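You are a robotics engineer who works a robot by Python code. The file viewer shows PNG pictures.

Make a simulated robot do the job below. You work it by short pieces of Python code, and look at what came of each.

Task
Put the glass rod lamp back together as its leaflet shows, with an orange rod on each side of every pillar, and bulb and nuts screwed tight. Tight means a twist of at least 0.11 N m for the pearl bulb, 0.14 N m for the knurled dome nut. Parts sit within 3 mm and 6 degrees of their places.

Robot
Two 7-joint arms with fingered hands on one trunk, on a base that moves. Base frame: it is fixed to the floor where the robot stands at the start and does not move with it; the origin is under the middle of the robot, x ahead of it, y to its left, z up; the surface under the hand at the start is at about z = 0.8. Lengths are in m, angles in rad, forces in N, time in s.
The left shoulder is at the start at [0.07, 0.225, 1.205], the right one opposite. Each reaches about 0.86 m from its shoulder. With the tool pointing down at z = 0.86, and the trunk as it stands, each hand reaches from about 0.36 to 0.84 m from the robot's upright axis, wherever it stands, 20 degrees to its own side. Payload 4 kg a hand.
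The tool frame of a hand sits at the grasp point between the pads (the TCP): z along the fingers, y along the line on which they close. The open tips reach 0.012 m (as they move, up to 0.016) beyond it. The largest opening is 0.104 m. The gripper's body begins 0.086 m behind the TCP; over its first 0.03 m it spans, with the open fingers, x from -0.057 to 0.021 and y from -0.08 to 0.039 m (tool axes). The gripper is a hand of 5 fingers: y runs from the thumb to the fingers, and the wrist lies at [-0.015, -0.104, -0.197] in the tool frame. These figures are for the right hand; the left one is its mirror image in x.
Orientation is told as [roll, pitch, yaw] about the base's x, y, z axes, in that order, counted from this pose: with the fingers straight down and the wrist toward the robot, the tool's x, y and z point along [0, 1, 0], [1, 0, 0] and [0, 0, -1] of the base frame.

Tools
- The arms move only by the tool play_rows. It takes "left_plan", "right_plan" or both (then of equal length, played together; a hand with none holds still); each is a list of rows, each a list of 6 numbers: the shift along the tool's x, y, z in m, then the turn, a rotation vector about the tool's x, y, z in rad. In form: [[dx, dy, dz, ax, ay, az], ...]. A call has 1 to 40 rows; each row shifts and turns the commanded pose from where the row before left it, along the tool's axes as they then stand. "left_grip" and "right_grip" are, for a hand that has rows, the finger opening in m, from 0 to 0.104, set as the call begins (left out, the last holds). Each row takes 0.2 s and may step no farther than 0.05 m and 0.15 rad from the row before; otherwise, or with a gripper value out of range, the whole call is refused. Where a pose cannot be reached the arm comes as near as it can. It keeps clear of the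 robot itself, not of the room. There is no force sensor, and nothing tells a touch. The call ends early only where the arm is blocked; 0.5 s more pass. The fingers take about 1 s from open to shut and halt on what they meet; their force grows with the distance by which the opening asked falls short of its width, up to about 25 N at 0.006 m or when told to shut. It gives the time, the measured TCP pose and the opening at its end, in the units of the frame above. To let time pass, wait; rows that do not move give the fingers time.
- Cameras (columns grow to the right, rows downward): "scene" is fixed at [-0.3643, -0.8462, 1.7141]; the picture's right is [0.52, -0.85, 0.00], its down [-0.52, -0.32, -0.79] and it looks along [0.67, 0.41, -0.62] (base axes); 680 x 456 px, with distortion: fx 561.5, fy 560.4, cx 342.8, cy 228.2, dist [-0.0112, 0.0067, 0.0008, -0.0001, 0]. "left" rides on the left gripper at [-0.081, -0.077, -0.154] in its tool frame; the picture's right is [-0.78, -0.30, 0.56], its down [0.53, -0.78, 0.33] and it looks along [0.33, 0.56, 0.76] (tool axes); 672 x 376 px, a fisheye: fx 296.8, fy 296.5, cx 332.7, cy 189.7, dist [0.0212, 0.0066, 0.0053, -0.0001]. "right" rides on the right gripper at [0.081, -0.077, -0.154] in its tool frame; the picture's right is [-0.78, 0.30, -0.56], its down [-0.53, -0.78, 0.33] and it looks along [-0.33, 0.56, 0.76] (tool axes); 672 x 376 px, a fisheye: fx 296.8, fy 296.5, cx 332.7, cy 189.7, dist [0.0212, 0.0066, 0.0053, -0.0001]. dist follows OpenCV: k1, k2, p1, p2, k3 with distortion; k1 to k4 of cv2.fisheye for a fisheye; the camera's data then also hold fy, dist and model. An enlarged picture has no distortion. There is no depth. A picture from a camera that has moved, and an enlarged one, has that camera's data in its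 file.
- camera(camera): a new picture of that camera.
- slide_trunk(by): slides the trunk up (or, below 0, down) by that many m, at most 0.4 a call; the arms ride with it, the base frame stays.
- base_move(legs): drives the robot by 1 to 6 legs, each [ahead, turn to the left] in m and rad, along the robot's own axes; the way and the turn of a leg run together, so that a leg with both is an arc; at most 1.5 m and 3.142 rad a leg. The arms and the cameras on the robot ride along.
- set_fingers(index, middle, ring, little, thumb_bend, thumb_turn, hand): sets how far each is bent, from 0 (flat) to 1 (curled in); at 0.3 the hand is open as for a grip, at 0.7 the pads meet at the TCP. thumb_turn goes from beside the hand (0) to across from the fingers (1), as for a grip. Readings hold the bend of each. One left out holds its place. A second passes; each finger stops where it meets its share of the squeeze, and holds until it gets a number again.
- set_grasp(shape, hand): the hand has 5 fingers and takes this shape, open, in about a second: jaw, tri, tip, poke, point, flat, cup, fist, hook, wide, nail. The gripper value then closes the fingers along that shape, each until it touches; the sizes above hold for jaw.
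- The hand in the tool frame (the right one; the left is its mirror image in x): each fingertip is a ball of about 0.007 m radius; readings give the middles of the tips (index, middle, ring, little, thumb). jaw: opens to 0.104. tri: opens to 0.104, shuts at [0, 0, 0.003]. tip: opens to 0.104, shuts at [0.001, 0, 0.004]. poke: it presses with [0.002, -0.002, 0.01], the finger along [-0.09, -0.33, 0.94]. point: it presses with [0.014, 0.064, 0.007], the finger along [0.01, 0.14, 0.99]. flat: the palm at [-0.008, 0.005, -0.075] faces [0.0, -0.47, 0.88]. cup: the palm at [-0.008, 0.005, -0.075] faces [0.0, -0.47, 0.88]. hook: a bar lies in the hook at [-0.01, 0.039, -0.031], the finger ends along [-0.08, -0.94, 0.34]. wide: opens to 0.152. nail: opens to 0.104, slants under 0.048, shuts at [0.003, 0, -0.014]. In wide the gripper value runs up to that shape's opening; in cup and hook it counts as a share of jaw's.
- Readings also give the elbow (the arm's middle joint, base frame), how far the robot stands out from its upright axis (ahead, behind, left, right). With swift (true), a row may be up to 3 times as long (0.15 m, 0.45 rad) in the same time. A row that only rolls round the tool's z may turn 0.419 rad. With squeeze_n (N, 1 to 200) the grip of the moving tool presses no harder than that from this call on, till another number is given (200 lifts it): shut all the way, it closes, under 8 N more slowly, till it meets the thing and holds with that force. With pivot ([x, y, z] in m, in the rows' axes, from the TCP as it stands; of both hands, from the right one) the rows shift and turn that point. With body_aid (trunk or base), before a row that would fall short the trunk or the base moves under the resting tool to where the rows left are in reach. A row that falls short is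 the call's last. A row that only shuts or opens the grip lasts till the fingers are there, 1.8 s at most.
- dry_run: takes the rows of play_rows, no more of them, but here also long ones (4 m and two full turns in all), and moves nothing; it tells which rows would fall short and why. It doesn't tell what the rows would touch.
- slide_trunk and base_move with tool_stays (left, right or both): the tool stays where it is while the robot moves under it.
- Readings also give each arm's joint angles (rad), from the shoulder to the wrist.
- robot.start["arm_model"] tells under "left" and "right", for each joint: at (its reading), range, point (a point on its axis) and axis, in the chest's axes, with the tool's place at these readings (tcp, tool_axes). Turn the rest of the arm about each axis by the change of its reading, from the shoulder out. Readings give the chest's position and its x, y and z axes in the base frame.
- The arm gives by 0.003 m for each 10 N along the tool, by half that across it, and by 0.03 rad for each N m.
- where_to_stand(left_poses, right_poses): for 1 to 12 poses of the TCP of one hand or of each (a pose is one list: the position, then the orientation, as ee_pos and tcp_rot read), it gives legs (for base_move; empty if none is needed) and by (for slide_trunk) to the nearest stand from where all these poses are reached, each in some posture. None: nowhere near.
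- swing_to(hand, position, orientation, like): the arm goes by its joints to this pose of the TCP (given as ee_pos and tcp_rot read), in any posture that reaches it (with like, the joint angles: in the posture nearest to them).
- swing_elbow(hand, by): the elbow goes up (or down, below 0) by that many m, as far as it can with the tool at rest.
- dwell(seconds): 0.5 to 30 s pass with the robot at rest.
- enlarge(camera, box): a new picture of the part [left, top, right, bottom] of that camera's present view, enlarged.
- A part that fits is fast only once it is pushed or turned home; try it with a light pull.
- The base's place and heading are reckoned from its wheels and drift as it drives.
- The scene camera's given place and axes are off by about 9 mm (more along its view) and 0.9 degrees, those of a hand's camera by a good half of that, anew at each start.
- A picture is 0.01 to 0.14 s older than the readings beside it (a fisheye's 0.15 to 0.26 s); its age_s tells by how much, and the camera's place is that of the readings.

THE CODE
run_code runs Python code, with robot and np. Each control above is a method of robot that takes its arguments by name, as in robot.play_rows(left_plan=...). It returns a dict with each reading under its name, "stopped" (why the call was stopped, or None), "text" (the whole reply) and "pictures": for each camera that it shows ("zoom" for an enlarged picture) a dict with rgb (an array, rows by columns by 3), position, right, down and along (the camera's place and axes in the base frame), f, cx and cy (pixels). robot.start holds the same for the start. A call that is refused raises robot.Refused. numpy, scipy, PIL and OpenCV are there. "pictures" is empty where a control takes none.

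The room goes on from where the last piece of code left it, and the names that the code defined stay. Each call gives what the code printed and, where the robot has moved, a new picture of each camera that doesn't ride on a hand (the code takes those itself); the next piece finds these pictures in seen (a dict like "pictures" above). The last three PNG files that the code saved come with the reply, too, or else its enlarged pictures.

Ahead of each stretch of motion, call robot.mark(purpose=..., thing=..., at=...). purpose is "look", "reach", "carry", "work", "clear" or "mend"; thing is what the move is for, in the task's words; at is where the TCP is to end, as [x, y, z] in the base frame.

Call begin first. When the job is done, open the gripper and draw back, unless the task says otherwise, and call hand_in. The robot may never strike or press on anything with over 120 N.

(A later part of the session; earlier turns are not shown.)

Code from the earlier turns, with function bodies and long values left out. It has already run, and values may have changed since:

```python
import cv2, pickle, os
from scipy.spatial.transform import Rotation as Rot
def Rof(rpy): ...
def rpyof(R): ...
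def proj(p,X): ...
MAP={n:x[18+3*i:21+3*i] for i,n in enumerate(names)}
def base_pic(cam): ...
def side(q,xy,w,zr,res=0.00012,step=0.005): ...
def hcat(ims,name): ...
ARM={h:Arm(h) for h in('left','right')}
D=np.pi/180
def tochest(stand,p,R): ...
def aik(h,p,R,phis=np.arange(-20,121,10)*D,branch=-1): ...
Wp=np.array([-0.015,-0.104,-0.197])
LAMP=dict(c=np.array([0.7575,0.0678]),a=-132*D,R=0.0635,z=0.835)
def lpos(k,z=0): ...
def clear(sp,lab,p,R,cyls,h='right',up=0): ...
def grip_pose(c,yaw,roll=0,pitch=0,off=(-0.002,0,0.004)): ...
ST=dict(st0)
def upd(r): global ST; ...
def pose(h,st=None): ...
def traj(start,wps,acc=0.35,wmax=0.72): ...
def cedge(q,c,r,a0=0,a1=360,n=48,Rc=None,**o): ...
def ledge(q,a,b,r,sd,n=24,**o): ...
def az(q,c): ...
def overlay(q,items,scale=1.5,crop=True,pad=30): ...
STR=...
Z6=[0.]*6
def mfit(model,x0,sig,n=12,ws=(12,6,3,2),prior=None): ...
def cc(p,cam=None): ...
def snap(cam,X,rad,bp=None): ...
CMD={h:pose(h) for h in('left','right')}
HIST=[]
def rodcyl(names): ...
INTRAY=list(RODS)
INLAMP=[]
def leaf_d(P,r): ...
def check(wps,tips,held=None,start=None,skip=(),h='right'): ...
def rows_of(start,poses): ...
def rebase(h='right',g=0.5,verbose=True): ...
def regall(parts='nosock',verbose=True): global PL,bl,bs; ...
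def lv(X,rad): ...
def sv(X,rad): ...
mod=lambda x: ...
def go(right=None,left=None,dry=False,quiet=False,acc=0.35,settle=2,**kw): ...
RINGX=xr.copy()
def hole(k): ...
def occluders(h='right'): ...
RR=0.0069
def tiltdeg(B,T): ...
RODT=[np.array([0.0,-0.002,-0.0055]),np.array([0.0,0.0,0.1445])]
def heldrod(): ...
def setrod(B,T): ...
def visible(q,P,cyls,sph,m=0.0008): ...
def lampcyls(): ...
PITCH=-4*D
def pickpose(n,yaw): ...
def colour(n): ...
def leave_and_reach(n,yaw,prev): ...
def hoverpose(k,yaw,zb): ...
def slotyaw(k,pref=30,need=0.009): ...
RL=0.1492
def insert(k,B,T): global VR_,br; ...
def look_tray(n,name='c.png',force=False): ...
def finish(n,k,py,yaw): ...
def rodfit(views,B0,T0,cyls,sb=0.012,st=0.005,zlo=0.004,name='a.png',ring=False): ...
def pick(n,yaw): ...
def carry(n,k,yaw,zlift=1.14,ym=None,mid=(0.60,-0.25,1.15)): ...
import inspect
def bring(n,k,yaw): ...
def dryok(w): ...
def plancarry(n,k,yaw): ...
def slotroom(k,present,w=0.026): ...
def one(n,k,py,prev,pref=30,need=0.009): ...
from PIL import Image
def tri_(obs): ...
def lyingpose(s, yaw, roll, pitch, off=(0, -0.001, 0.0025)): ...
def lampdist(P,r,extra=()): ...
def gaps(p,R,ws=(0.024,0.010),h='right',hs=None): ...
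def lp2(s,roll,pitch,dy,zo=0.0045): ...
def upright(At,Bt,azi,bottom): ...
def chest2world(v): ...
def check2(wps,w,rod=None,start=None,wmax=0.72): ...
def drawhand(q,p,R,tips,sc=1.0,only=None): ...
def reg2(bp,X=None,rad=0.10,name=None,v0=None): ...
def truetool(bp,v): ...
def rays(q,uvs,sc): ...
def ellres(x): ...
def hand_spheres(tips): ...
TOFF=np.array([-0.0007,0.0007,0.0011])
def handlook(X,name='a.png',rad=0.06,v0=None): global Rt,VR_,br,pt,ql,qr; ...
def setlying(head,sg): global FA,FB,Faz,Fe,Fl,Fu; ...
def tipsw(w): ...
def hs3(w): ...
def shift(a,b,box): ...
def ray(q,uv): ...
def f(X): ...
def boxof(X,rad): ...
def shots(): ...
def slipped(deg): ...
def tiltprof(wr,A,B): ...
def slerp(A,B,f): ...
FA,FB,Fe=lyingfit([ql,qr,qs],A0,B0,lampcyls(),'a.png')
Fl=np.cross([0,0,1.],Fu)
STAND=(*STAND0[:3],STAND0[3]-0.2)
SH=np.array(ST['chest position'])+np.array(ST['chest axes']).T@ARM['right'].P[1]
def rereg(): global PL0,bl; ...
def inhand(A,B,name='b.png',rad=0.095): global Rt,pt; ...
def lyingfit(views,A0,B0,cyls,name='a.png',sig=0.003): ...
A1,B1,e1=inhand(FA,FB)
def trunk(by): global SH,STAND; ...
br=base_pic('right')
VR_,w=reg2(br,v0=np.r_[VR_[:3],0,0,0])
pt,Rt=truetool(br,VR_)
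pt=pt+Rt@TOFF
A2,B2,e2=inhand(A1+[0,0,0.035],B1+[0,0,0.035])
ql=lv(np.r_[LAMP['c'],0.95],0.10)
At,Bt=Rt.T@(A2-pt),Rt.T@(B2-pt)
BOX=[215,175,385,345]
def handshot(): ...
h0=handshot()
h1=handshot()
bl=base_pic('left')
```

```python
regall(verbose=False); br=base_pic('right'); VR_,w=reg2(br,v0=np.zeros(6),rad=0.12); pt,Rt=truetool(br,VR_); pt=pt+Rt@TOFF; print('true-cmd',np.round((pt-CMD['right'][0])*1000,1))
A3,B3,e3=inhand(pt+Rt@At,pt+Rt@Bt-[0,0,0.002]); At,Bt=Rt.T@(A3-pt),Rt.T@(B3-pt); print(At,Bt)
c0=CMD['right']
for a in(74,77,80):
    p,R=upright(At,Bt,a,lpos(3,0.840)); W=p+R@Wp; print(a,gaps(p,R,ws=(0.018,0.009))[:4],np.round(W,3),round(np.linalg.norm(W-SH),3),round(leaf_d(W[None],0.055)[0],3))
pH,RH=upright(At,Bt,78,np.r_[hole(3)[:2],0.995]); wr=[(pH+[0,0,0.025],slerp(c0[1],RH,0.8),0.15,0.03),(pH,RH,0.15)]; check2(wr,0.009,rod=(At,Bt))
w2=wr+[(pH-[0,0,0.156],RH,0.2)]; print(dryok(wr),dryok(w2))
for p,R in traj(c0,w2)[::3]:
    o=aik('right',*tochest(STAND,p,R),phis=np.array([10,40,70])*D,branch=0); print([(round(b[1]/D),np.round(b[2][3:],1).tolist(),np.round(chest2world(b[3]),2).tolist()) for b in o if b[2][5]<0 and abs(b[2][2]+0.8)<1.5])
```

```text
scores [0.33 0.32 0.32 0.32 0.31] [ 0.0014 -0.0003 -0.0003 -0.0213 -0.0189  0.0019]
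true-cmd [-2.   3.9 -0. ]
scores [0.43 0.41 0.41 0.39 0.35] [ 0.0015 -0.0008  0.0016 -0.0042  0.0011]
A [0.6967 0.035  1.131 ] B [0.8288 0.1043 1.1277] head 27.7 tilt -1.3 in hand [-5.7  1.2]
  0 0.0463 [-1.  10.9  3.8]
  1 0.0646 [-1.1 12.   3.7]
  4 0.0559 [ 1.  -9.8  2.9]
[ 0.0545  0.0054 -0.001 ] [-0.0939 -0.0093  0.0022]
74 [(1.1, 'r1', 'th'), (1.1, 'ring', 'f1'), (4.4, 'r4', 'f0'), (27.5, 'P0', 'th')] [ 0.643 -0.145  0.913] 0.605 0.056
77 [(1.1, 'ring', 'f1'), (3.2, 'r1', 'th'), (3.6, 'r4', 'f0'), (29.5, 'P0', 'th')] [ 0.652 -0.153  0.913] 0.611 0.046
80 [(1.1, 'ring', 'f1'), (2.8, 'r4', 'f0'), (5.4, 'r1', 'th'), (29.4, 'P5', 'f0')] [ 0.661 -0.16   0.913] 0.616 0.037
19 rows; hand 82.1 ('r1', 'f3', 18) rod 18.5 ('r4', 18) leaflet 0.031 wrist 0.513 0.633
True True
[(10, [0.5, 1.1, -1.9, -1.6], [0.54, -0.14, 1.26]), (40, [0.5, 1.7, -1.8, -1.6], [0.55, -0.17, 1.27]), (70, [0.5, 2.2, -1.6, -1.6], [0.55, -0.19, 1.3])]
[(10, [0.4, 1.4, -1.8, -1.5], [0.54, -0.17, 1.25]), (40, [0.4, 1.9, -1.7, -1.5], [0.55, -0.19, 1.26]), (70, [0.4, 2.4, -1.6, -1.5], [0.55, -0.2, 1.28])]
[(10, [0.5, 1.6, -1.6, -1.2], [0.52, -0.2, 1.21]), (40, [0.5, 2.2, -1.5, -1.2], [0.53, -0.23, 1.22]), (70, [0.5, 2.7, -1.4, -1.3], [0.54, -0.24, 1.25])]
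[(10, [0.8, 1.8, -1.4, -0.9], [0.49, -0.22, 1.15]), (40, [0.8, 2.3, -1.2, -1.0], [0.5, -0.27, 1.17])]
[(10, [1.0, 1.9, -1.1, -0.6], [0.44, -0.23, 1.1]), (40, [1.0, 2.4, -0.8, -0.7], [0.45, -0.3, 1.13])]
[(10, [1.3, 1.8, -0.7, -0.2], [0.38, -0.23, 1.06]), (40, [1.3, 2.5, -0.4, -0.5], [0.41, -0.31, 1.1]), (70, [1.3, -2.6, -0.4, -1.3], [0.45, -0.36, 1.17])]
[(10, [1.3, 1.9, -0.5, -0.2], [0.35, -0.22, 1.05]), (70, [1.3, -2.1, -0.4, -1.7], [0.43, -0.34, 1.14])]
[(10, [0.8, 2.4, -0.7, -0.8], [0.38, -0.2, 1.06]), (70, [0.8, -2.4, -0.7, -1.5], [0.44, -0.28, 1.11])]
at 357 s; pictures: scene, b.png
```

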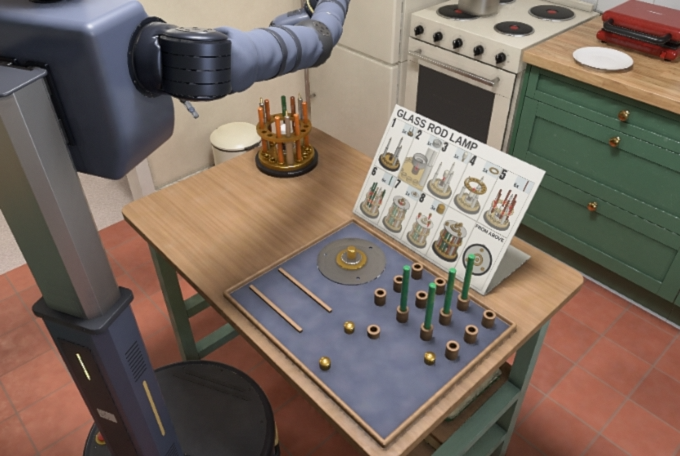

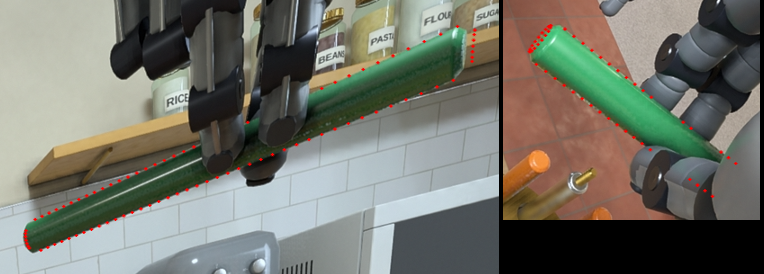

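```python
pH,RH=upright(At,Bt,78,np.r_[hole(3)[:2],0.995])
wr=[(np.array([0.742,0.068,1.135]),slerp(c0[1],RH,0.55),0.15,0.08),(pH+[0,0,0.012],slerp(c0[1],RH,0.93),0.15,0.02),(pH,RH,0.15)]; check2(wr,0.009,rod=(At,Bt))
assert dryok(wr) and dryok(wr+[(pH-[0,0,0.156],RH,0.2)])
robot.mark(purpose='mend',thing='green rod',at=[float(a) for a in upright(At,Bt,78,lpos(3,0.839))[0]])
go(right=wr); print([ST['right_fingertips'][i] for i in(0,1,4)],ST['right_elbow'])
h2=handshot(); bl=base_pic('left'); hcat([h1,h2],'a.png'); Image.fromarray(bl['rgb']).save('b.png')
```

```text
19 rows; hand 82.1 ('r1', 'f3', 18) rod 18.5 ('r4', 18) leaflet 0.068 wrist 0.513 0.627
right: 21 rows, at [0.7964 0.0149 1.0893] [ 88.7  -5.8 -12. ] err mm [ 0.  -0.6 -0.1] fk [ 0.3 -0.3  2.7] mrad [-2.  -1.9 -1.8] w 0.0082 q [ 0.38  0.48 -0.47  1.42  2.3  -0.18 -0.24] t 361.5
[[0.0075, 0.0118, 0.0038], [-0.0096, 0.0104, 0.0041], [-0.0017, -0.0107, 0.0027]] [0.3847, -0.3076, 1.0837]
at 362 s; pictures: scene, a.png, b.png
```

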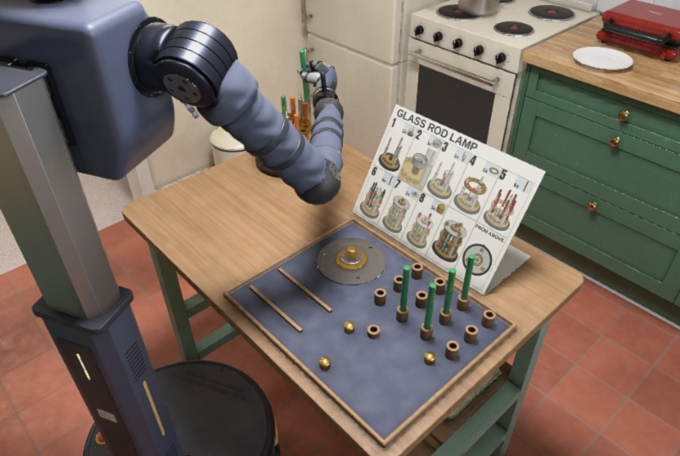

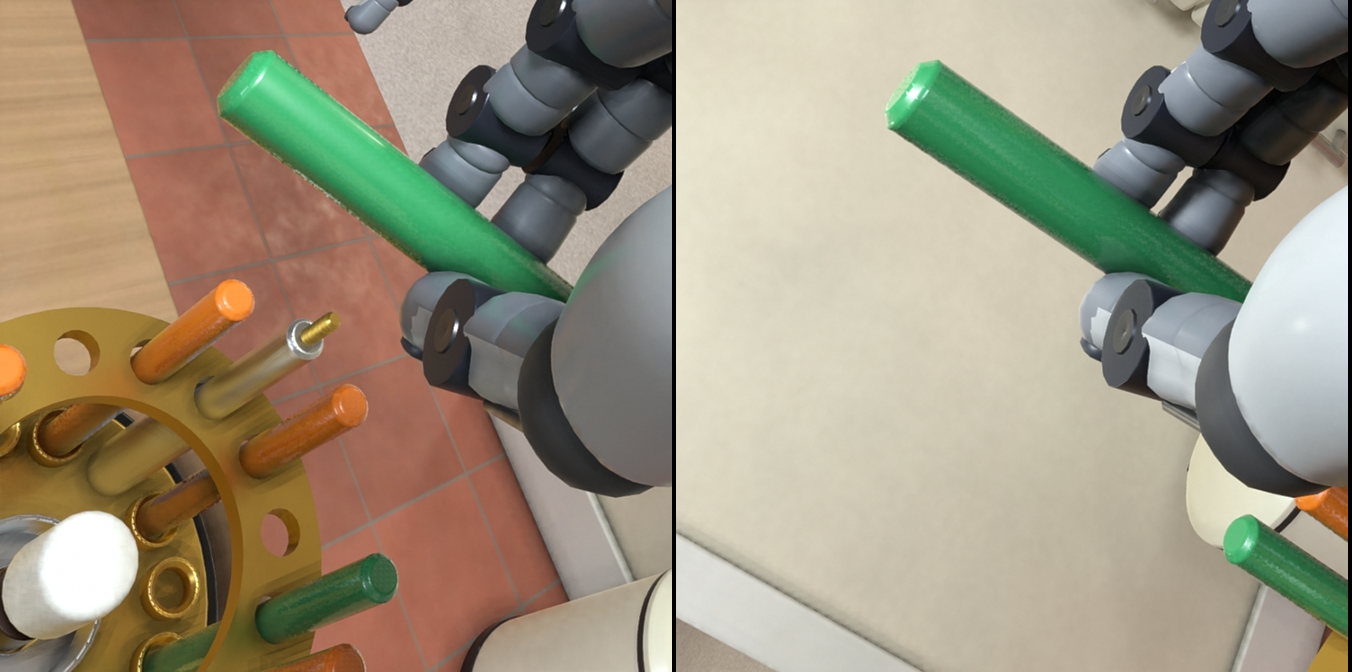

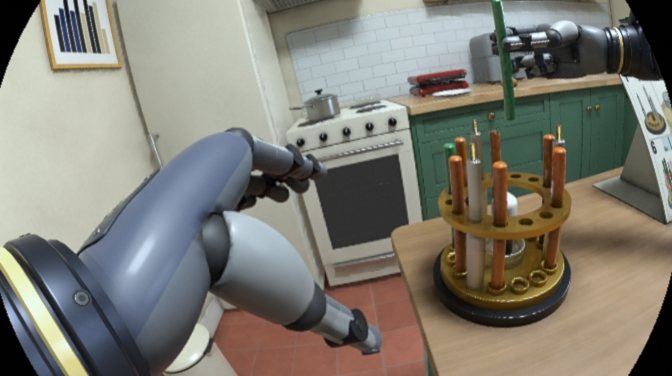

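```python
regall(verbose=False); p,R=CMD['right']; A0,B0=p+R@At,p+R@Bt; M=(A0+B0)/2
ql=lv(M,0.09); qs=sv(M,0.095)
Au,Bu,eu=lyingfit([ql,qs],A0,B0,lampcyls(),'b.png',sig=0.005); print('foot off hole',np.round((Bu-hole(3))*1000,1),'top off',np.round((Au-hole(3))[:2]*1000,1),'tilt',tiltdeg(Bu,Au))
hcat([side(q,hole(3),0.022,(0.96,1.16),0.00025) for q in(ql,qs)],'a.png'); print(az(ql,hole(3)),az(qs,hole(3)))
```

```text
scores [0.4  0.35 0.32 0.28 0.27] [ 0.0027  0.0009 -0.0003 -0.0011  0.0037]
foot off hole [ 6.3 -0.1 76.3] top off [-1.  2.] tilt [-2.78  0.81]
131.8453478828324 -143.51282837094985
at 362 s; pictures: b.png, a.png
```

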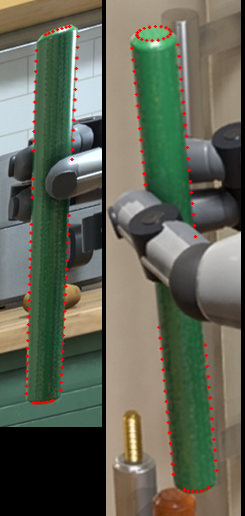

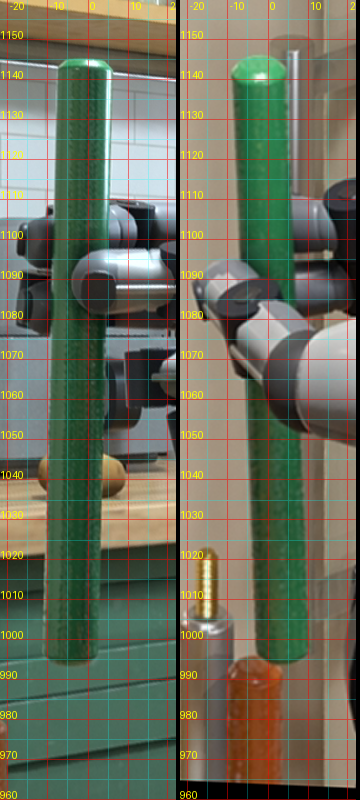

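```python
rebase(g=0.5,verbose=True); c0=CMD['right']; At,Bt=c0[1].T@(Au-c0[0]),c0[1].T@(Bu-c0[0]); print(At,Bt)
for a in(74,77,80,83):
    p,R=upright(At,Bt,a,lpos(3,0.840)); W=p+R@Wp; print(a,gaps(p,R,ws=(0.018,0.009))[:4],np.round(W,3),round(np.linalg.norm(W-SH),3),round(leaf_d(W[None],0.055)[0],3))
AZ=78
wr=[(*upright(At,Bt,AZ,np.r_[hole(3)[:2],0.975]),0.04,0.008),(*upright(At,Bt,AZ,np.r_[hole(3)[:2],RINGX[2]+0.006]),0.06)]; check2(wr,0.009,rod=(At,Bt))
assert dryok(wr) and dryok(wr+[(*upright(At,Bt,AZ,lpos(3,0.839)),0.05)])
go(right=wr,acc=0.2); print(ST['right_elbow'])
regall(verbose=False); p,R=CMD['right']; A0,B0=p+R@At,p+R@Bt; M=(A0+B0)/2; ql=lv(M,0.09); qs=sv(M,0.095)
Au,Bu,eu=lyingfit([ql,qs],A0,B0,lampcyls(),'b.png',sig=0.003); print('foot off hole',np.round((Bu-hole(3))*1000,1),'top off',np.round((Au-hole(3))[:2]*1000,1),'tilt',tiltdeg(Bu,Au))
hcat([side(q,hole(3),0.022,(0.90,1.09),0.00025) for q in(ql,qs)],'a.png')
```

```text
rebase [ 0.1 -0.5  1.3] [-2.5 -2.  -1.6]
[0.0537 0.0039 0.001 ] [-0.0953 -0.0035  0.0037]
74 [(1.1, 'r1', 'th'), (1.5, 'ring', 'f1'), (6.2, 'r4', 'f0'), (27.1, 'P0', 'th')] [ 0.641 -0.146  0.919] 0.599 0.058
77 [(1.5, 'ring', 'f1'), (3.3, 'r1', 'th'), (5.5, 'r4', 'f0'), (29.2, 'P0', 'th')] [ 0.649 -0.154  0.919] 0.605 0.048
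80 [(1.5, 'ring', 'f1'), (4.7, 'r1', 'th'), (4.7, 'r4', 'f0'), (31.3, 'P5', 'f0')] [ 0.659 -0.162  0.919] 0.611 0.038
83 [(1.4, 'ring', 'f1'), (4.0, 'r4', 'f0'), (6.3, 'r1', 'th'), (30.6, 'P5', 'f0')] [ 0.668 -0.169  0.919] 0.617 0.029
7 rows; hand 27.4 ('r4', 'f1', 6) rod 11.8 ('r4', 1) leaflet 0.075 wrist 0.515 0.55
right: 10 rows, at [0.7953 0.0127 1.0213] [ 88.6  -3.  -11.9] err mm [ 0.5 -1.4  1.5] fk [-0.1 -0.8  3.3] mrad [-5.7 -1.4  0.3] w 0.0073 q [ 0.32  0.32 -0.32  1.23  2.32 -0.35 -0.42] t 363.6
[0.3684, -0.2658, 1.0595]
scores [0.46 0.44 0.43 0.31 0.31] [ 0.0009 -0.      0.0019  0.0001  0.0045]
foot off hole [5.4 0.1 7.9] top off [-3.6 -0.1] tilt [-3.44 -0.05]
at 364 s; pictures: scene, b.png, a.png
```

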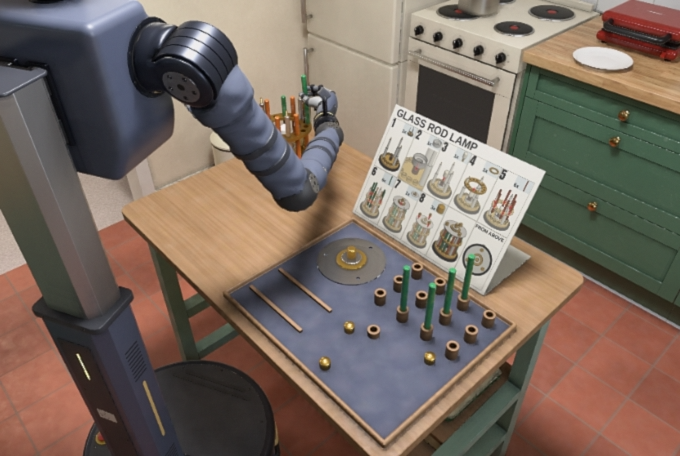

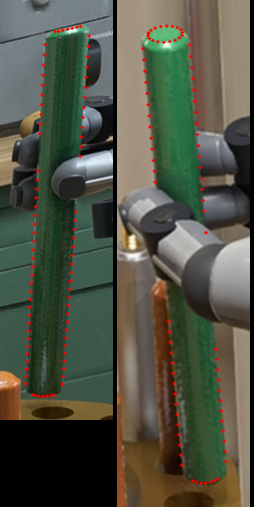

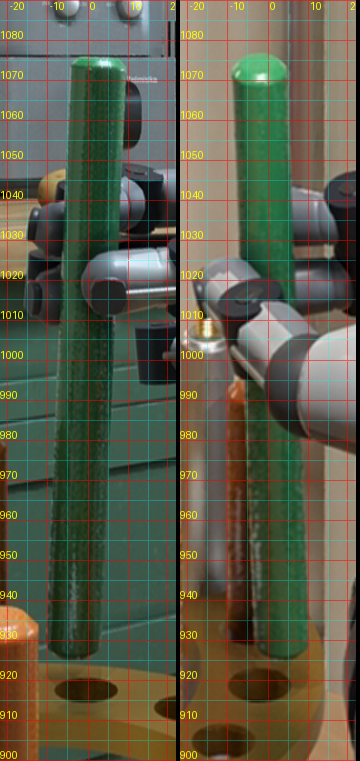

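```python
print([ST['right_fingertips'][i] for i in(0,1,4)]); h3=handshot()
c0=CMD['right']; At,Bt=c0[1].T@(Au-c0[0]),c0[1].T@(Bu-c0[0]); print(At,Bt)
AZ=79
wr=[(*upright(At,Bt,AZ,np.r_[hole(3)[:2],RINGX[2]+0.003]),0.02)]
go(right=wr,acc=0.15); print([ST['right_fingertips'][i] for i in(0,1,4)])
def upmeas(zr=(0.90,1.09),sig=0.003):
    global Au,Bu,At,Bt,ql,qs
    regall(verbose=False); p,R=CMD['right']; A0,B0=p+R@At,p+R@Bt; M=(A0+B0)/2; ql=lv(M,0.09); qs=sv(M,0.095)
    Au,Bu,eu=lyingfit([ql,qs],A0,B0,lampcyls(),'b.png',sig=sig); print('foot off hole',np.round((Bu-hole(3))*1000,1),'top off',np.round((Au-hole(3))[:2]*1000,1),'tilt',tiltdeg(Bu,Au))
    At,Bt=R.T@(Au-p),R.T@(Bu-p); print(At,Bt)
    hcat([side(q,hole(3),0.022,zr,0.00025) for q in(ql,qs)],'a.png')
upmeas(); h4=handshot(); hcat([cv2.resize(h[:400,150:],None,fx=.7,fy=.7) for h in(h2,h3,h4)],'c.png')
```

```text
[[0.0097, 0.0117, 0.0038], [-0.0074, 0.0114, 0.0032], [-0.0017, -0.0107, 0.0027]]
[0.0556 0.0005 0.0001] [-0.0935  0.0019  0.0048]
right: 5 rows, at [0.7974 0.0122 1.0159] [ 87.9   0.2 -10.9] err mm [ 2.3 -1.9  0.8] fk [ 0.9 -0.9  3.3] mrad [-5.9 -4.1  1.3] w 0.007 q [ 0.35  0.37 -0.39  1.22  2.32 -0.33 -0.33] t 364.9
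[[0.0097, 0.0117, 0.0038], [-0.0074, 0.0114, 0.0032], [-0.0001, -0.0109, 0.003]]
scores [0.54 0.53 0.51 0.51 0.5 ] [ 0.0005 -0.0007 -0.0002  0.     -0.0005]
foot off hole [ 0.  -0.7  2.7] top off [ 1.1 -0.7] tilt [ 0.4  -0.01]
[ 0.0554  0.0017 -0.0004] [-0.0938  0.002   0.0042]
at 365 s; pictures: scene, b.png, a.png, c.png
```

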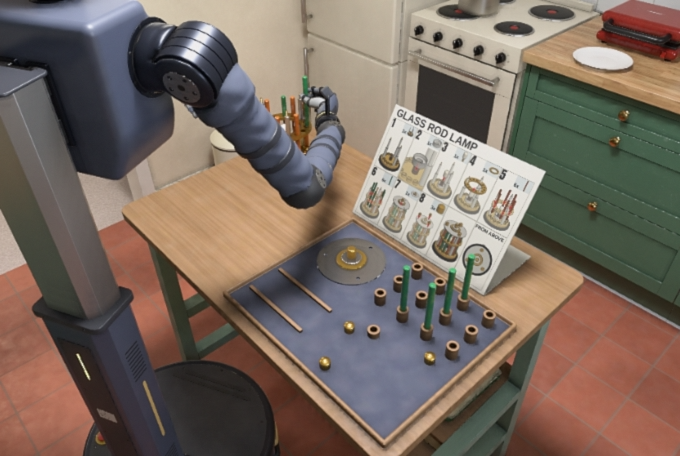

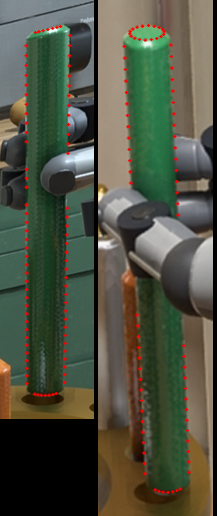

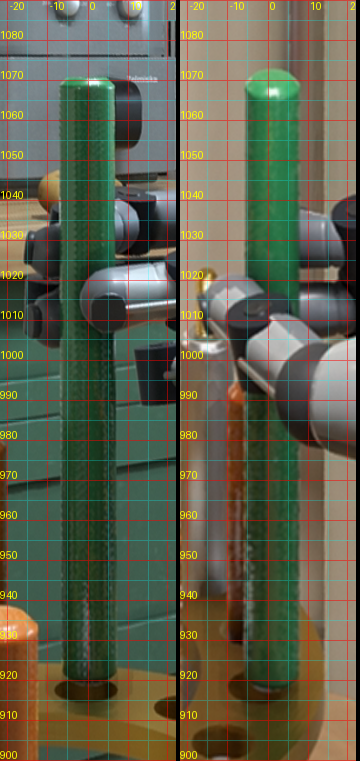

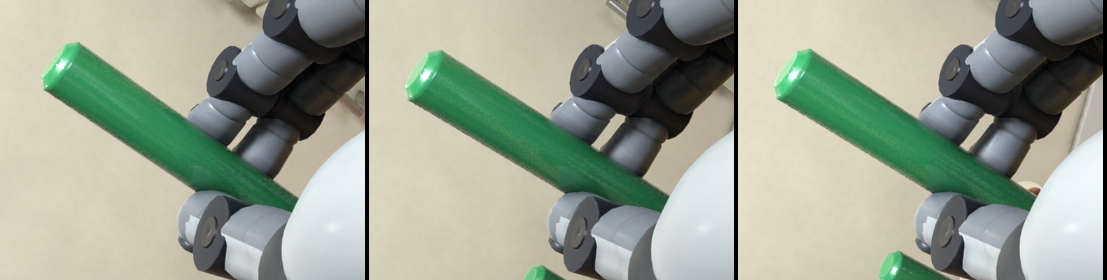

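```python
ax=(hole(3)[:2]+lpos(3)[:2])/2
wr=[(*upright(At,Bt,AZ,np.r_[hole(3)[:2],RINGX[2]-0.008]),0.02,0.003),(*upright(At,Bt,AZ,np.r_[ax,0.850]),0.05)]; check2(wr,0.009); assert dryok(wr)
go(right=wr,acc=0.15); print([ST['right_fingertips'][i] for i in(0,1,4)],ST['right_elbow'])
regall(verbose=False); p,R=CMD['right']; A0,B0=p+R@At,p+R@Bt; M=(A0+B0)/2; ql=lv(M,0.09); qs=sv(M,0.095); br=base_pic('right')
qr=cc(snap('right',M+[0,0,0.03],0.07,br))
Image.fromarray(cv2.resize(ql['rgb'],None,fx=1.4,fy=1.4,interpolation=cv2.INTER_CUBIC)).save('b.png')
hcat([side(q,lpos(3),0.025,(0.82,1.01),0.00025) for q in(ql,qs)]+[qr['rgb']],'a.png')
```

```text
9 rows; hand 5.5 ('r4', 'f0', 8) rod 1000 () leaflet 0.048 wrist 0.551 0.596
right: 12 rows, at [0.796  0.0145 0.9442] [ 87.9   0.2 -11.1] err mm [ 1.8 -0.7  0.3] fk [-0.2  0.6  2.5] mrad [-5.7  2.9 -0.9] w 0.0071 q [ 0.36  0.19 -0.2   0.9   2.33 -0.56 -0.61] t 367.4
[[0.0101, 0.0116, 0.0043], [-0.0074, 0.0114, 0.0032], [-0.0001, -0.0109, 0.003]] [0.376, -0.2228, 1.0568]
at 367 s; pictures: scene, b.png, a.png
```

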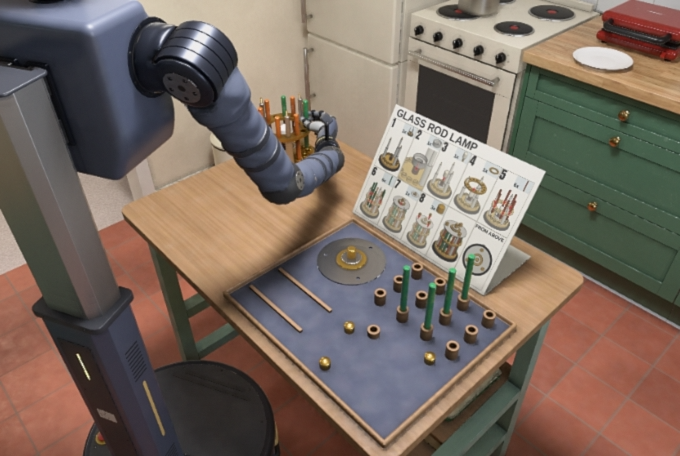

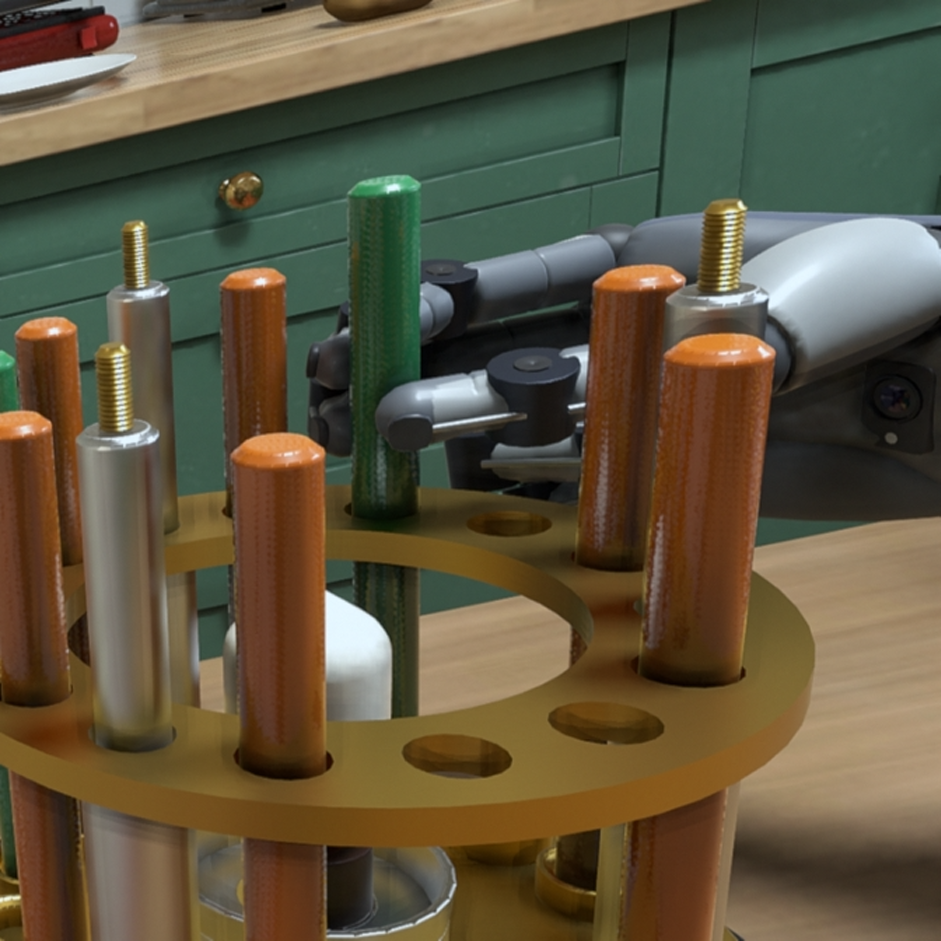

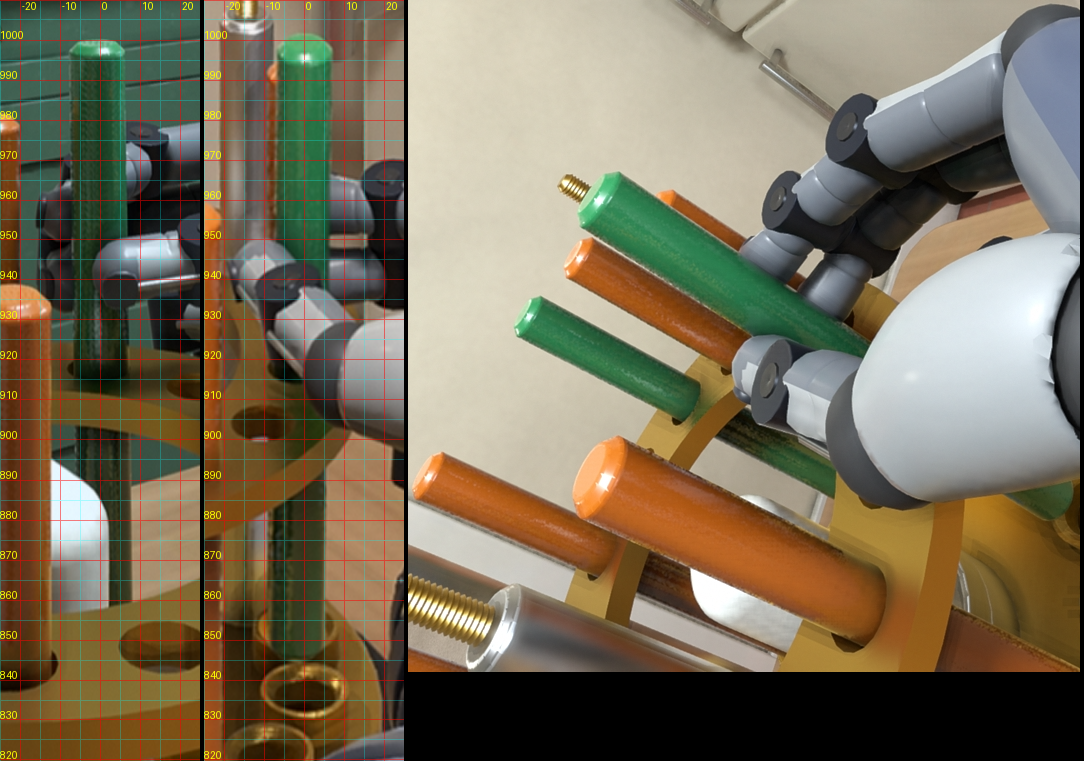

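```python
c0=CMD['right']; Bm=lpos(3,0.850)+[-0.0012,0.0005,0]; Am=lpos(3,0.850+RL)+[0.0004,0.0005,0]
At,Bt=c0[1].T@(Am-c0[0]),c0[1].T@(Bm-c0[0])
w=upright(At,Bt,AZ,np.r_[lpos(3)[:2],0.841]); print(np.round((w[0]-c0[0])*1000,1),np.round(Rot.from_matrix(w[1]@c0[1].T).as_rotvec()/D,2),gaps(*w,ws=(0.018,0.009))[:3])
go(right=[(*w,0.015)],acc=0.15)
regall(verbose=False); M=lpos(3,0.91); ql=lv(M,0.09); qs=sv(M,0.095); i0=[side(q,lpos(3),0.025,(0.82,1.01),0.00025) for q in(ql,qs)]
hcat(i0+[side(qs,lpos(3),0.02,(0.82,0.87),0.00008)],'a.png')
```

```text
[ 0.2 -0.5 -9. ] [ 0.   -0.61  0.02] [(0.3, 'ring', 'f1'), (4.5, 'r1', 'th'), (5.0, 'r4', 'f0')]
right: 5 rows, at [0.7947 0.0131 0.9355] [ 88.4  -0.6 -11. ] err mm [ 0.3 -1.6  0.6] fk [-0.5 -0.4  1.8] mrad [-0.7 -2.6 -0.3] w 0.0071 q [ 0.38  0.17 -0.16  0.83  2.34 -0.62 -0.67] t 368.5
at 369 s; pictures: scene, a.png
```

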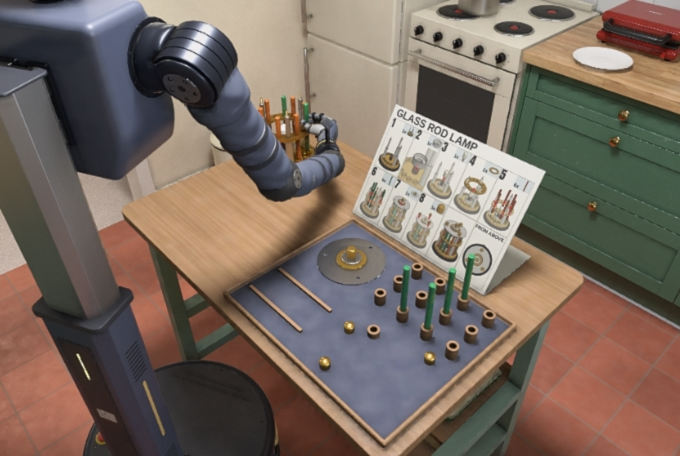

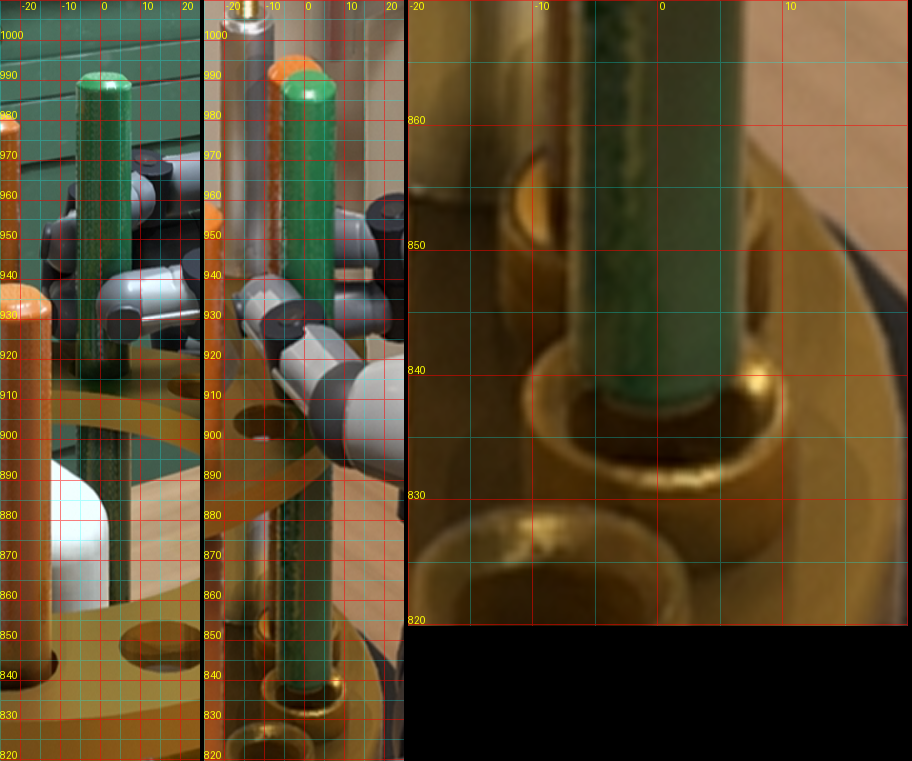

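```python
upd(robot.play_rows(right_plan=[Z6,Z6],right_grip=0.019)); print(ST['right_gripper_width'],[ST['right_fingertips'][i] for i in(0,1,4)])
regall(verbose=False); M=lpos(3,0.91); ql=lv(M,0.09); qs=sv(M,0.095); i0=[side(q,lpos(3),0.025,(0.82,1.01),0.00025) for q in(ql,qs)]
hcat(i0+[side(qs,lpos(3),0.02,(0.82,0.87),0.00008)],'a.png')
```

```text
0.0175 [[0.0086, 0.017, 0.0044], [-0.0083, 0.0165, 0.0038], [-0.0007, -0.0173, 0.0031]]
at 370 s; pictures: scene, a.png
```

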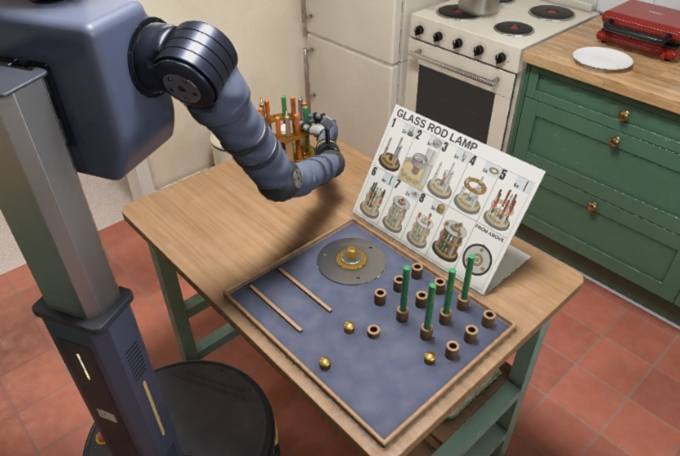

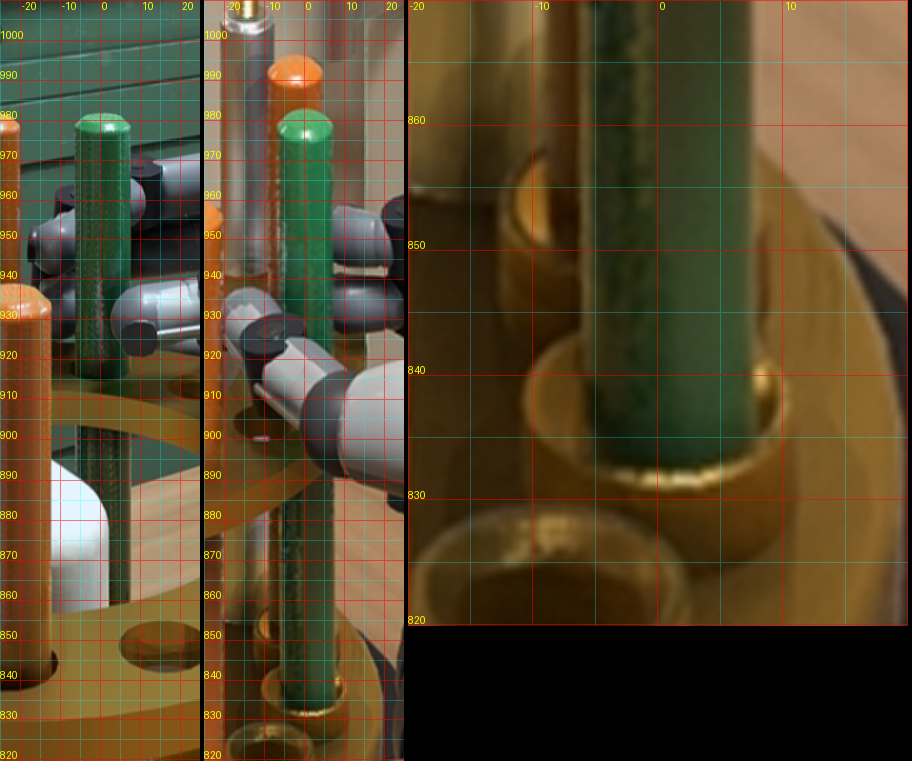

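```python
INLAMP.append(3); print(INLAMP,INTRAY)
rows=[h for h in HIST if h[0]=='right']
for h in rows[-62:-12]:
    p,R=h[1]; print(np.round(p,3),np.round(rpyof(R)/D).astype(int),np.round(h[4],2))
```

```text
[6, 9, 4, 11, 1, 14, 7, 3] ['rodD', 'rodG', 'rodH', 'rodI']
[0.764 0.072 0.913] [ -4   0 -30] [ 1.24  0.03 -1.84  0.87  0.83 -1.33  1.84]
[0.763 0.073 0.913] [-4  1 95] [ 1.17  0.26 -1.59  0.7   2.06 -0.86 -1.36]
[0.763 0.073 0.912] [ -5   0 -30] [ 1.25  0.03 -1.87  0.87  0.86 -1.32  1.84]
[0.763 0.073 0.911] [-4  1 40] [ 1.38  0.32 -2.08  1.2   0.93 -0.51  0.91]
[0.763 0.073 0.911] [-5  1 22] [ 1.33  0.28 -1.99  1.2   0.77 -0.76  1.27]
[0.763 0.073 0.911] [-5  1  2] [ 1.3   0.2  -1.95  1.13  0.75 -1.01  1.54]
[0.763 0.074 1.035] [-5  1  2] [ 1.53  0.3  -1.87  1.38  0.91 -1.19  1.47]
[ 0.321 -0.219  0.861] [ 0  0 69] [ 0.64  1.48 -2.11  2.2  -1.   -0.32  1.55]
[ 0.323 -0.219  0.821] [ 0  0 69] [ 0.58  1.36 -2.08  2.08 -1.11 -0.36  1.7 ]
[ 0.323 -0.219  0.851] [ 0  0 69] [ 0.61  1.44 -2.08  2.17 -1.02 -0.32  1.58]
[0.809 0.12  1.017] [ 1  2 49] [ 1.44  0.23 -1.82  0.92  1.63 -0.66  0.04]
[0.808 0.118 0.994] [ 0  3 48] [ 1.41  0.22 -1.83  0.89  1.59 -0.65  0.09]
[0.809 0.119 0.992] [ 0  3 50] [ 1.4   0.2  -1.81  0.85  1.62 -0.67  0.  ]
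[0.809 0.119 0.98 ] [ 0  3 51] [ 1.36  0.18 -1.79  0.81  1.63 -0.66 -0.07]
[0.809 0.12  0.918] [-1  3 51] [ 1.25  0.1  -1.78  0.61  1.68 -0.59 -0.21]
[0.809 0.119 0.918] [-1  3 50] [ 1.25  0.09 -1.78  0.6   1.68 -0.59 -0.19]
[0.809 0.119 1.03 ] [-1  3 50] [ 1.49  0.22 -1.85  0.92  1.66 -0.71  0.04]
[ 0.396 -0.454  0.978] [ 0  0 45] [ 1.69  2.37 -2.17  1.92  2.01 -0.84 -1.36]
[ 0.396 -0.454  0.951] [ 0  0 45] [ 1.73  2.36 -2.26  1.88  2.   -0.79 -1.39]
[0.83  0.085 1.069] [ 0  1 28] [ 1.31  0.33 -1.36  1.1   0.97 -1.01  0.56]
[0.827 0.085 0.989] [-2 -2 28] [ 1.19  0.3  -1.42  1.04  0.84 -0.84  0.62]
[0.827 0.088 0.977] [-2 -3 28] [ 1.18  0.29 -1.43  1.03  0.79 -0.82  0.65]
[ 0.455 -0.469  0.977] [ 0 -4 50] [ 1.5   2.09 -2.14  1.74  2.43 -0.76 -1.65]
[ 0.455 -0.469  0.952] [ 0 -4 50] [ 1.57  2.06 -2.26  1.69  2.46 -0.72 -1.72]
[0.773 0.137 1.069] [ 0 -4 66] [ 1.24  0.33 -1.28  1.14  1.37 -0.9  -0.23]
[0.771 0.137 0.977] [-1 -4 66] [ 1.1   0.28 -1.29  1.03  1.32 -0.75 -0.35]
[ 0.514 -0.485  0.978] [ 0 -4 20] [ 1.41  2.02 -2.1   1.8   2.29 -0.31 -1.06]
[ 0.514 -0.485  0.952] [ 0 -4 20] [ 1.54  2.   -2.26  1.75  2.33 -0.28 -1.14]
[0.818 0.034 1.068] [ 0 -4  8] [ 1.02  0.37 -0.96  1.37  0.45 -1.31  0.84]
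[0.814 0.036 0.974] [-2 -5  8] [ 0.9   0.33 -1.03  1.25  0.3  -1.14  0.91]
[ 0.347 -0.644  0.978] [ 0 -4 40] [ 1.03  1.91 -2.35  1.09  0.29  1.15  0.72]
[ 0.346 -0.644  0.952] [ 0 -4 40] [ 1.14  1.84 -2.52  1.03  0.38  1.16  0.66]
[0.724 0.119 1.068] [  0  -4 -28] [ 1.37  0.1  -1.59  1.32  0.71 -1.73  1.89]
[0.726 0.12  0.977] [ -1  -4 -28] [ 1.24  0.04 -1.67  1.14  0.62 -1.59  1.92]
[ 0.404 -0.66   0.978] [ 0 -4 35] [ 0.25  1.74 -1.85  1.01  0.72  1.2   0.68]
[ 0.404 -0.66   0.952] [ 0 -4 35] [ 0.25  1.66 -1.88  0.93  0.76  1.21  0.67]
[0.746 0.012 1.068] [-1 -4 30] [ 0.8   0.52 -0.78  1.72  0.58 -1.3   0.46]
[0.745 0.012 0.977] [-1 -5 30] [ 0.66  0.5  -0.81  1.6   0.48 -1.08  0.45]
[ 0.462 -0.676  0.978] [ 0 -4 40] [-0.05  1.59 -1.37  0.68  0.5   1.3   0.87]
[ 0.462 -0.676  0.952] [ 0 -4 40] [-0.04  1.5  -1.35  0.59  0.46  1.3   0.88]
[0.707 0.048 1.068] [-1 -4 48] [ 0.82  0.52 -0.83  1.74  0.77 -1.22  0.22]
[0.706 0.047 0.976] [-1 -3 48] [ 0.7   0.52 -0.89  1.64  0.7  -1.03  0.18]
[ 0.496 -0.548  0.978] [ 0 -4 35] [-0.46  1.95 -1.08  1.46  0.94  0.9   0.56]
[ 0.496 -0.548  0.952] [ 0 -4 35] [-0.47  1.87 -1.01  1.42  0.9   0.84  0.57]
[0.819 0.11  1.068] [-1 -4 30] [ 1.05  0.22 -0.92  1.18  0.58 -1.14  0.42]
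[0.815 0.109 0.976] [-2 -6 30] [ 0.92  0.2  -0.95  1.09  0.48 -0.94  0.44]
[ 0.438 -0.532  0.978] [ 0 -4 45] [-0.19  1.93 -1.33  1.54  0.76  0.93  0.45]
[ 0.438 -0.532  0.952] [ 0 -4 45] [-0.19  1.86 -1.32  1.49  0.75  0.9   0.44]
[0.799 0.128 1.068] [-1 -4 48] [ 1.04  0.23 -0.91  1.18  0.81 -1.08  0.07]
[0.762 0.05  0.975] [-13 -15 113] [ 0.94  0.29 -0.75  0.74  1.69 -1.31 -1.76]
at 370 s; pictures: none, as the robot has not moved
```

```python
def room3(k,present,y,zg=0.011,ws=(0.021,)):
    global INLAMP
    keep=INLAMP; INLAMP=present
    try: g=gaps(*grip_pose(lpos(k,0.9803-zg),y*D,0,PITCH,off=(0,-0.003,0.0035)),ws=ws)[0]
    finally: INLAMP=keep
    return g
for k,pr in[(8,[]),(2,[]),(12,[]),(13,[12]),(13,[]),(12,[13])]:
    print(k,pr,' '.join(f'{y}:{room3(k,INLAMP+pr,y,ws=(0.021,0.006))[0]:.0f}' for y in range(-50,111,10)))
for n in INTRAY:
    sp,lab=hs3(0.024); cy=rodcyl([m for m in INTRAY if m!=n])
    print(n,np.round(MAP[n],3),' '.join(f'{y}:{clear(sp,lab,*pickpose(n,y),cy,up=1)[0]*1000:.0f}' for y in range(-40,71,10)))
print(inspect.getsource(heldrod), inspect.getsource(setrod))
```

```text
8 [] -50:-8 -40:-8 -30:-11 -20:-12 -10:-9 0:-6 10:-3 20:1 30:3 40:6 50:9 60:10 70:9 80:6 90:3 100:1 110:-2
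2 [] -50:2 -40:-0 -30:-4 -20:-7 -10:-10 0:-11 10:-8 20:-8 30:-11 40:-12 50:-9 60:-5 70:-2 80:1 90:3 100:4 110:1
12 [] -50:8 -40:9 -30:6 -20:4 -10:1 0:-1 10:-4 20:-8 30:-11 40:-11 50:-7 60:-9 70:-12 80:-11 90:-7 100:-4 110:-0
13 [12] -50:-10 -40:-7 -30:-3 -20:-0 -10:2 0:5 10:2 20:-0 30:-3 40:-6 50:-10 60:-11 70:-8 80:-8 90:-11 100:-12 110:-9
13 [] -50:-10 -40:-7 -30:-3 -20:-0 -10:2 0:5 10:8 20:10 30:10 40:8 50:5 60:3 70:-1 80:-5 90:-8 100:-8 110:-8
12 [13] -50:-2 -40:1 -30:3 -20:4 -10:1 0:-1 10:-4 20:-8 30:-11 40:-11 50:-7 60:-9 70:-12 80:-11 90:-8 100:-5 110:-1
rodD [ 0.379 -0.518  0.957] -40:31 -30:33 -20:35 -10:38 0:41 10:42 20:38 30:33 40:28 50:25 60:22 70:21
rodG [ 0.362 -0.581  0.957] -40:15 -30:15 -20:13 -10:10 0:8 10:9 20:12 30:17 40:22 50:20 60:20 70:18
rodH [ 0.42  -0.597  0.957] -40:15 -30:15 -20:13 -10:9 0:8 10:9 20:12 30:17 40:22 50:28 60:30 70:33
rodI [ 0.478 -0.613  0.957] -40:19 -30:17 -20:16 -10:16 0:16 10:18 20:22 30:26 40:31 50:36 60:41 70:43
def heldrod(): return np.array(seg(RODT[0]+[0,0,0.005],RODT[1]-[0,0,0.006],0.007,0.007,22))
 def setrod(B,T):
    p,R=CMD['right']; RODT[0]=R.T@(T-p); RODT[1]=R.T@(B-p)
at 370 s; pictures: none, as the robot has not moved
```

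```python
ZG=0.011; OFF3=np.array([0,-0.001,0.0035])
def pickpose(n,yaw): return grip_pose(np.r_[MAP[n][:2],STR['zrod']-ZG],yaw*D,0,PITCH,off=OFF3)
rebase(g=0.5); p,R=CMD['right']; PY=50; pk,Rk=pickpose('rodD',PY); Rm=Rof([0,PITCH,45*D])
wr=[(np.r_[p[:2],1.0],R,0.08,0),(np.r_[p[:2],1.045],R,0.12,0.03),(np.array([0.60,-0.17,1.06]),slerp(R,Rm,0.85),0.23,0.15),(pk+[0,0,0.07],Rk,0.23,0.035),(pk+[0,0,0.028],Rk,0.1)]
INLAMP.remove(3); check2(wr,0.019); INLAMP.append(3); check(wr[1:],tipsw(0.019),start=wr[0][:2]); assert dryok(wr)
robot.mark(purpose='clear',thing='green rod',at=[float(p[0]),float(p[1]),1.045])
tr=traj(CMD['right'],wr); rows=rows_of(CMD['right'],tr); i=next(i for i,t in enumerate(tr) if t[0][2]>1.01); print(len(rows),i)
robot.mark(purpose='reach',thing='green rod',at=[float(a) for a in pk])
go(right=wr); look_tray('rodD'); print(ST['right_elbow'])
```

```text
rebase [ 0.  -1.6  1.4] [-2.3 -1.4  1.3]
29 rows; hand 4.6 ('r1', 'th', 0) rod 1000 () leaflet 0.046 wrist 0.335 0.596
25 rows; wrist 0.335 0.552 clear mm 11.4 th row 24 leaflet 0.085 other hand 0.256
29 4
right: 31 rows, at [ 0.3804 -0.5159  0.9779] [ 0.2 -4.1 49.8] err mm [0.9 1.4 0.1] fk [-0.2  0.7  0.5] mrad [ 4.2  1.6 -2.4] w 0.0176 q [ 1.48  2.23 -2.16  1.62  2.52 -0.92 -1.88] t 376.6
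seen [('rodD', [-0.1, -0.1]), ('rodG', [-0.2, -0.7]), ('rodH', [-0.4, -0.6]), ('rodI', [0.6, -0.9]), ('lidh1', [-0.6, -0.3]), ('lidh2', [-0.5, -0.3]), ('lidh3', [-0.6, -0.2]), ('knob', [-0.4, -0.1])]
true-cmd [ 0.5 -0.6 -1.2] [ 5.4  4.2 -1.8]
[0.1002, -0.4995, 1.359]
at 377 s; pictures: scene, c.png
```

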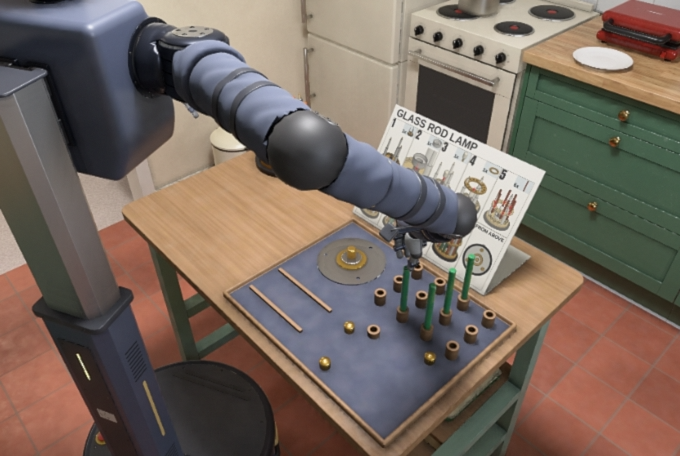

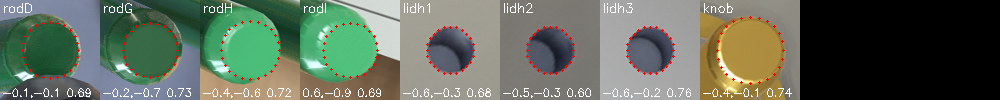

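```python
def pick(n,yaw,N=10):
    pk,Rk=pickpose(n,yaw); w=[(pk,Rk,0.05)]; assert dryok(w); go(right=w,settle=0,quiet=True,right_grip=0.024)
    upd(robot.play_rows(right_plan=[Z6,Z6],right_grip=0.0,squeeze_n=N)); f=ST['right_fingertips']; print('grip',ST['right_gripper_width'],f[0],f[1],f[4])
    R=CMD['right'][1]; e=R.T@np.array([0,0,1.]); RODT[0]=np.array([0,f[4][1]+0.0118,0.0035])+e*ZG; RODT[1]=RODT[0]-e*RL
pick('rodD',PY)
b=base_pic('right'); p,R=CMD['right']; q=cc(snap('right',p,0.035,b)); ps=snap('scene',p,0.06)
hcat([np.clip((q['rgb']/255.)**0.7*255,0,255).astype('uint8'),ps['rgb']],'a.png')
```

```text
grip 0.005 [0.0089, 0.0108, 0.0042] [-0.0097, 0.01, 0.0042] [0.0, -0.0097, 0.003]
at 379 s; pictures: scene, a.png
```

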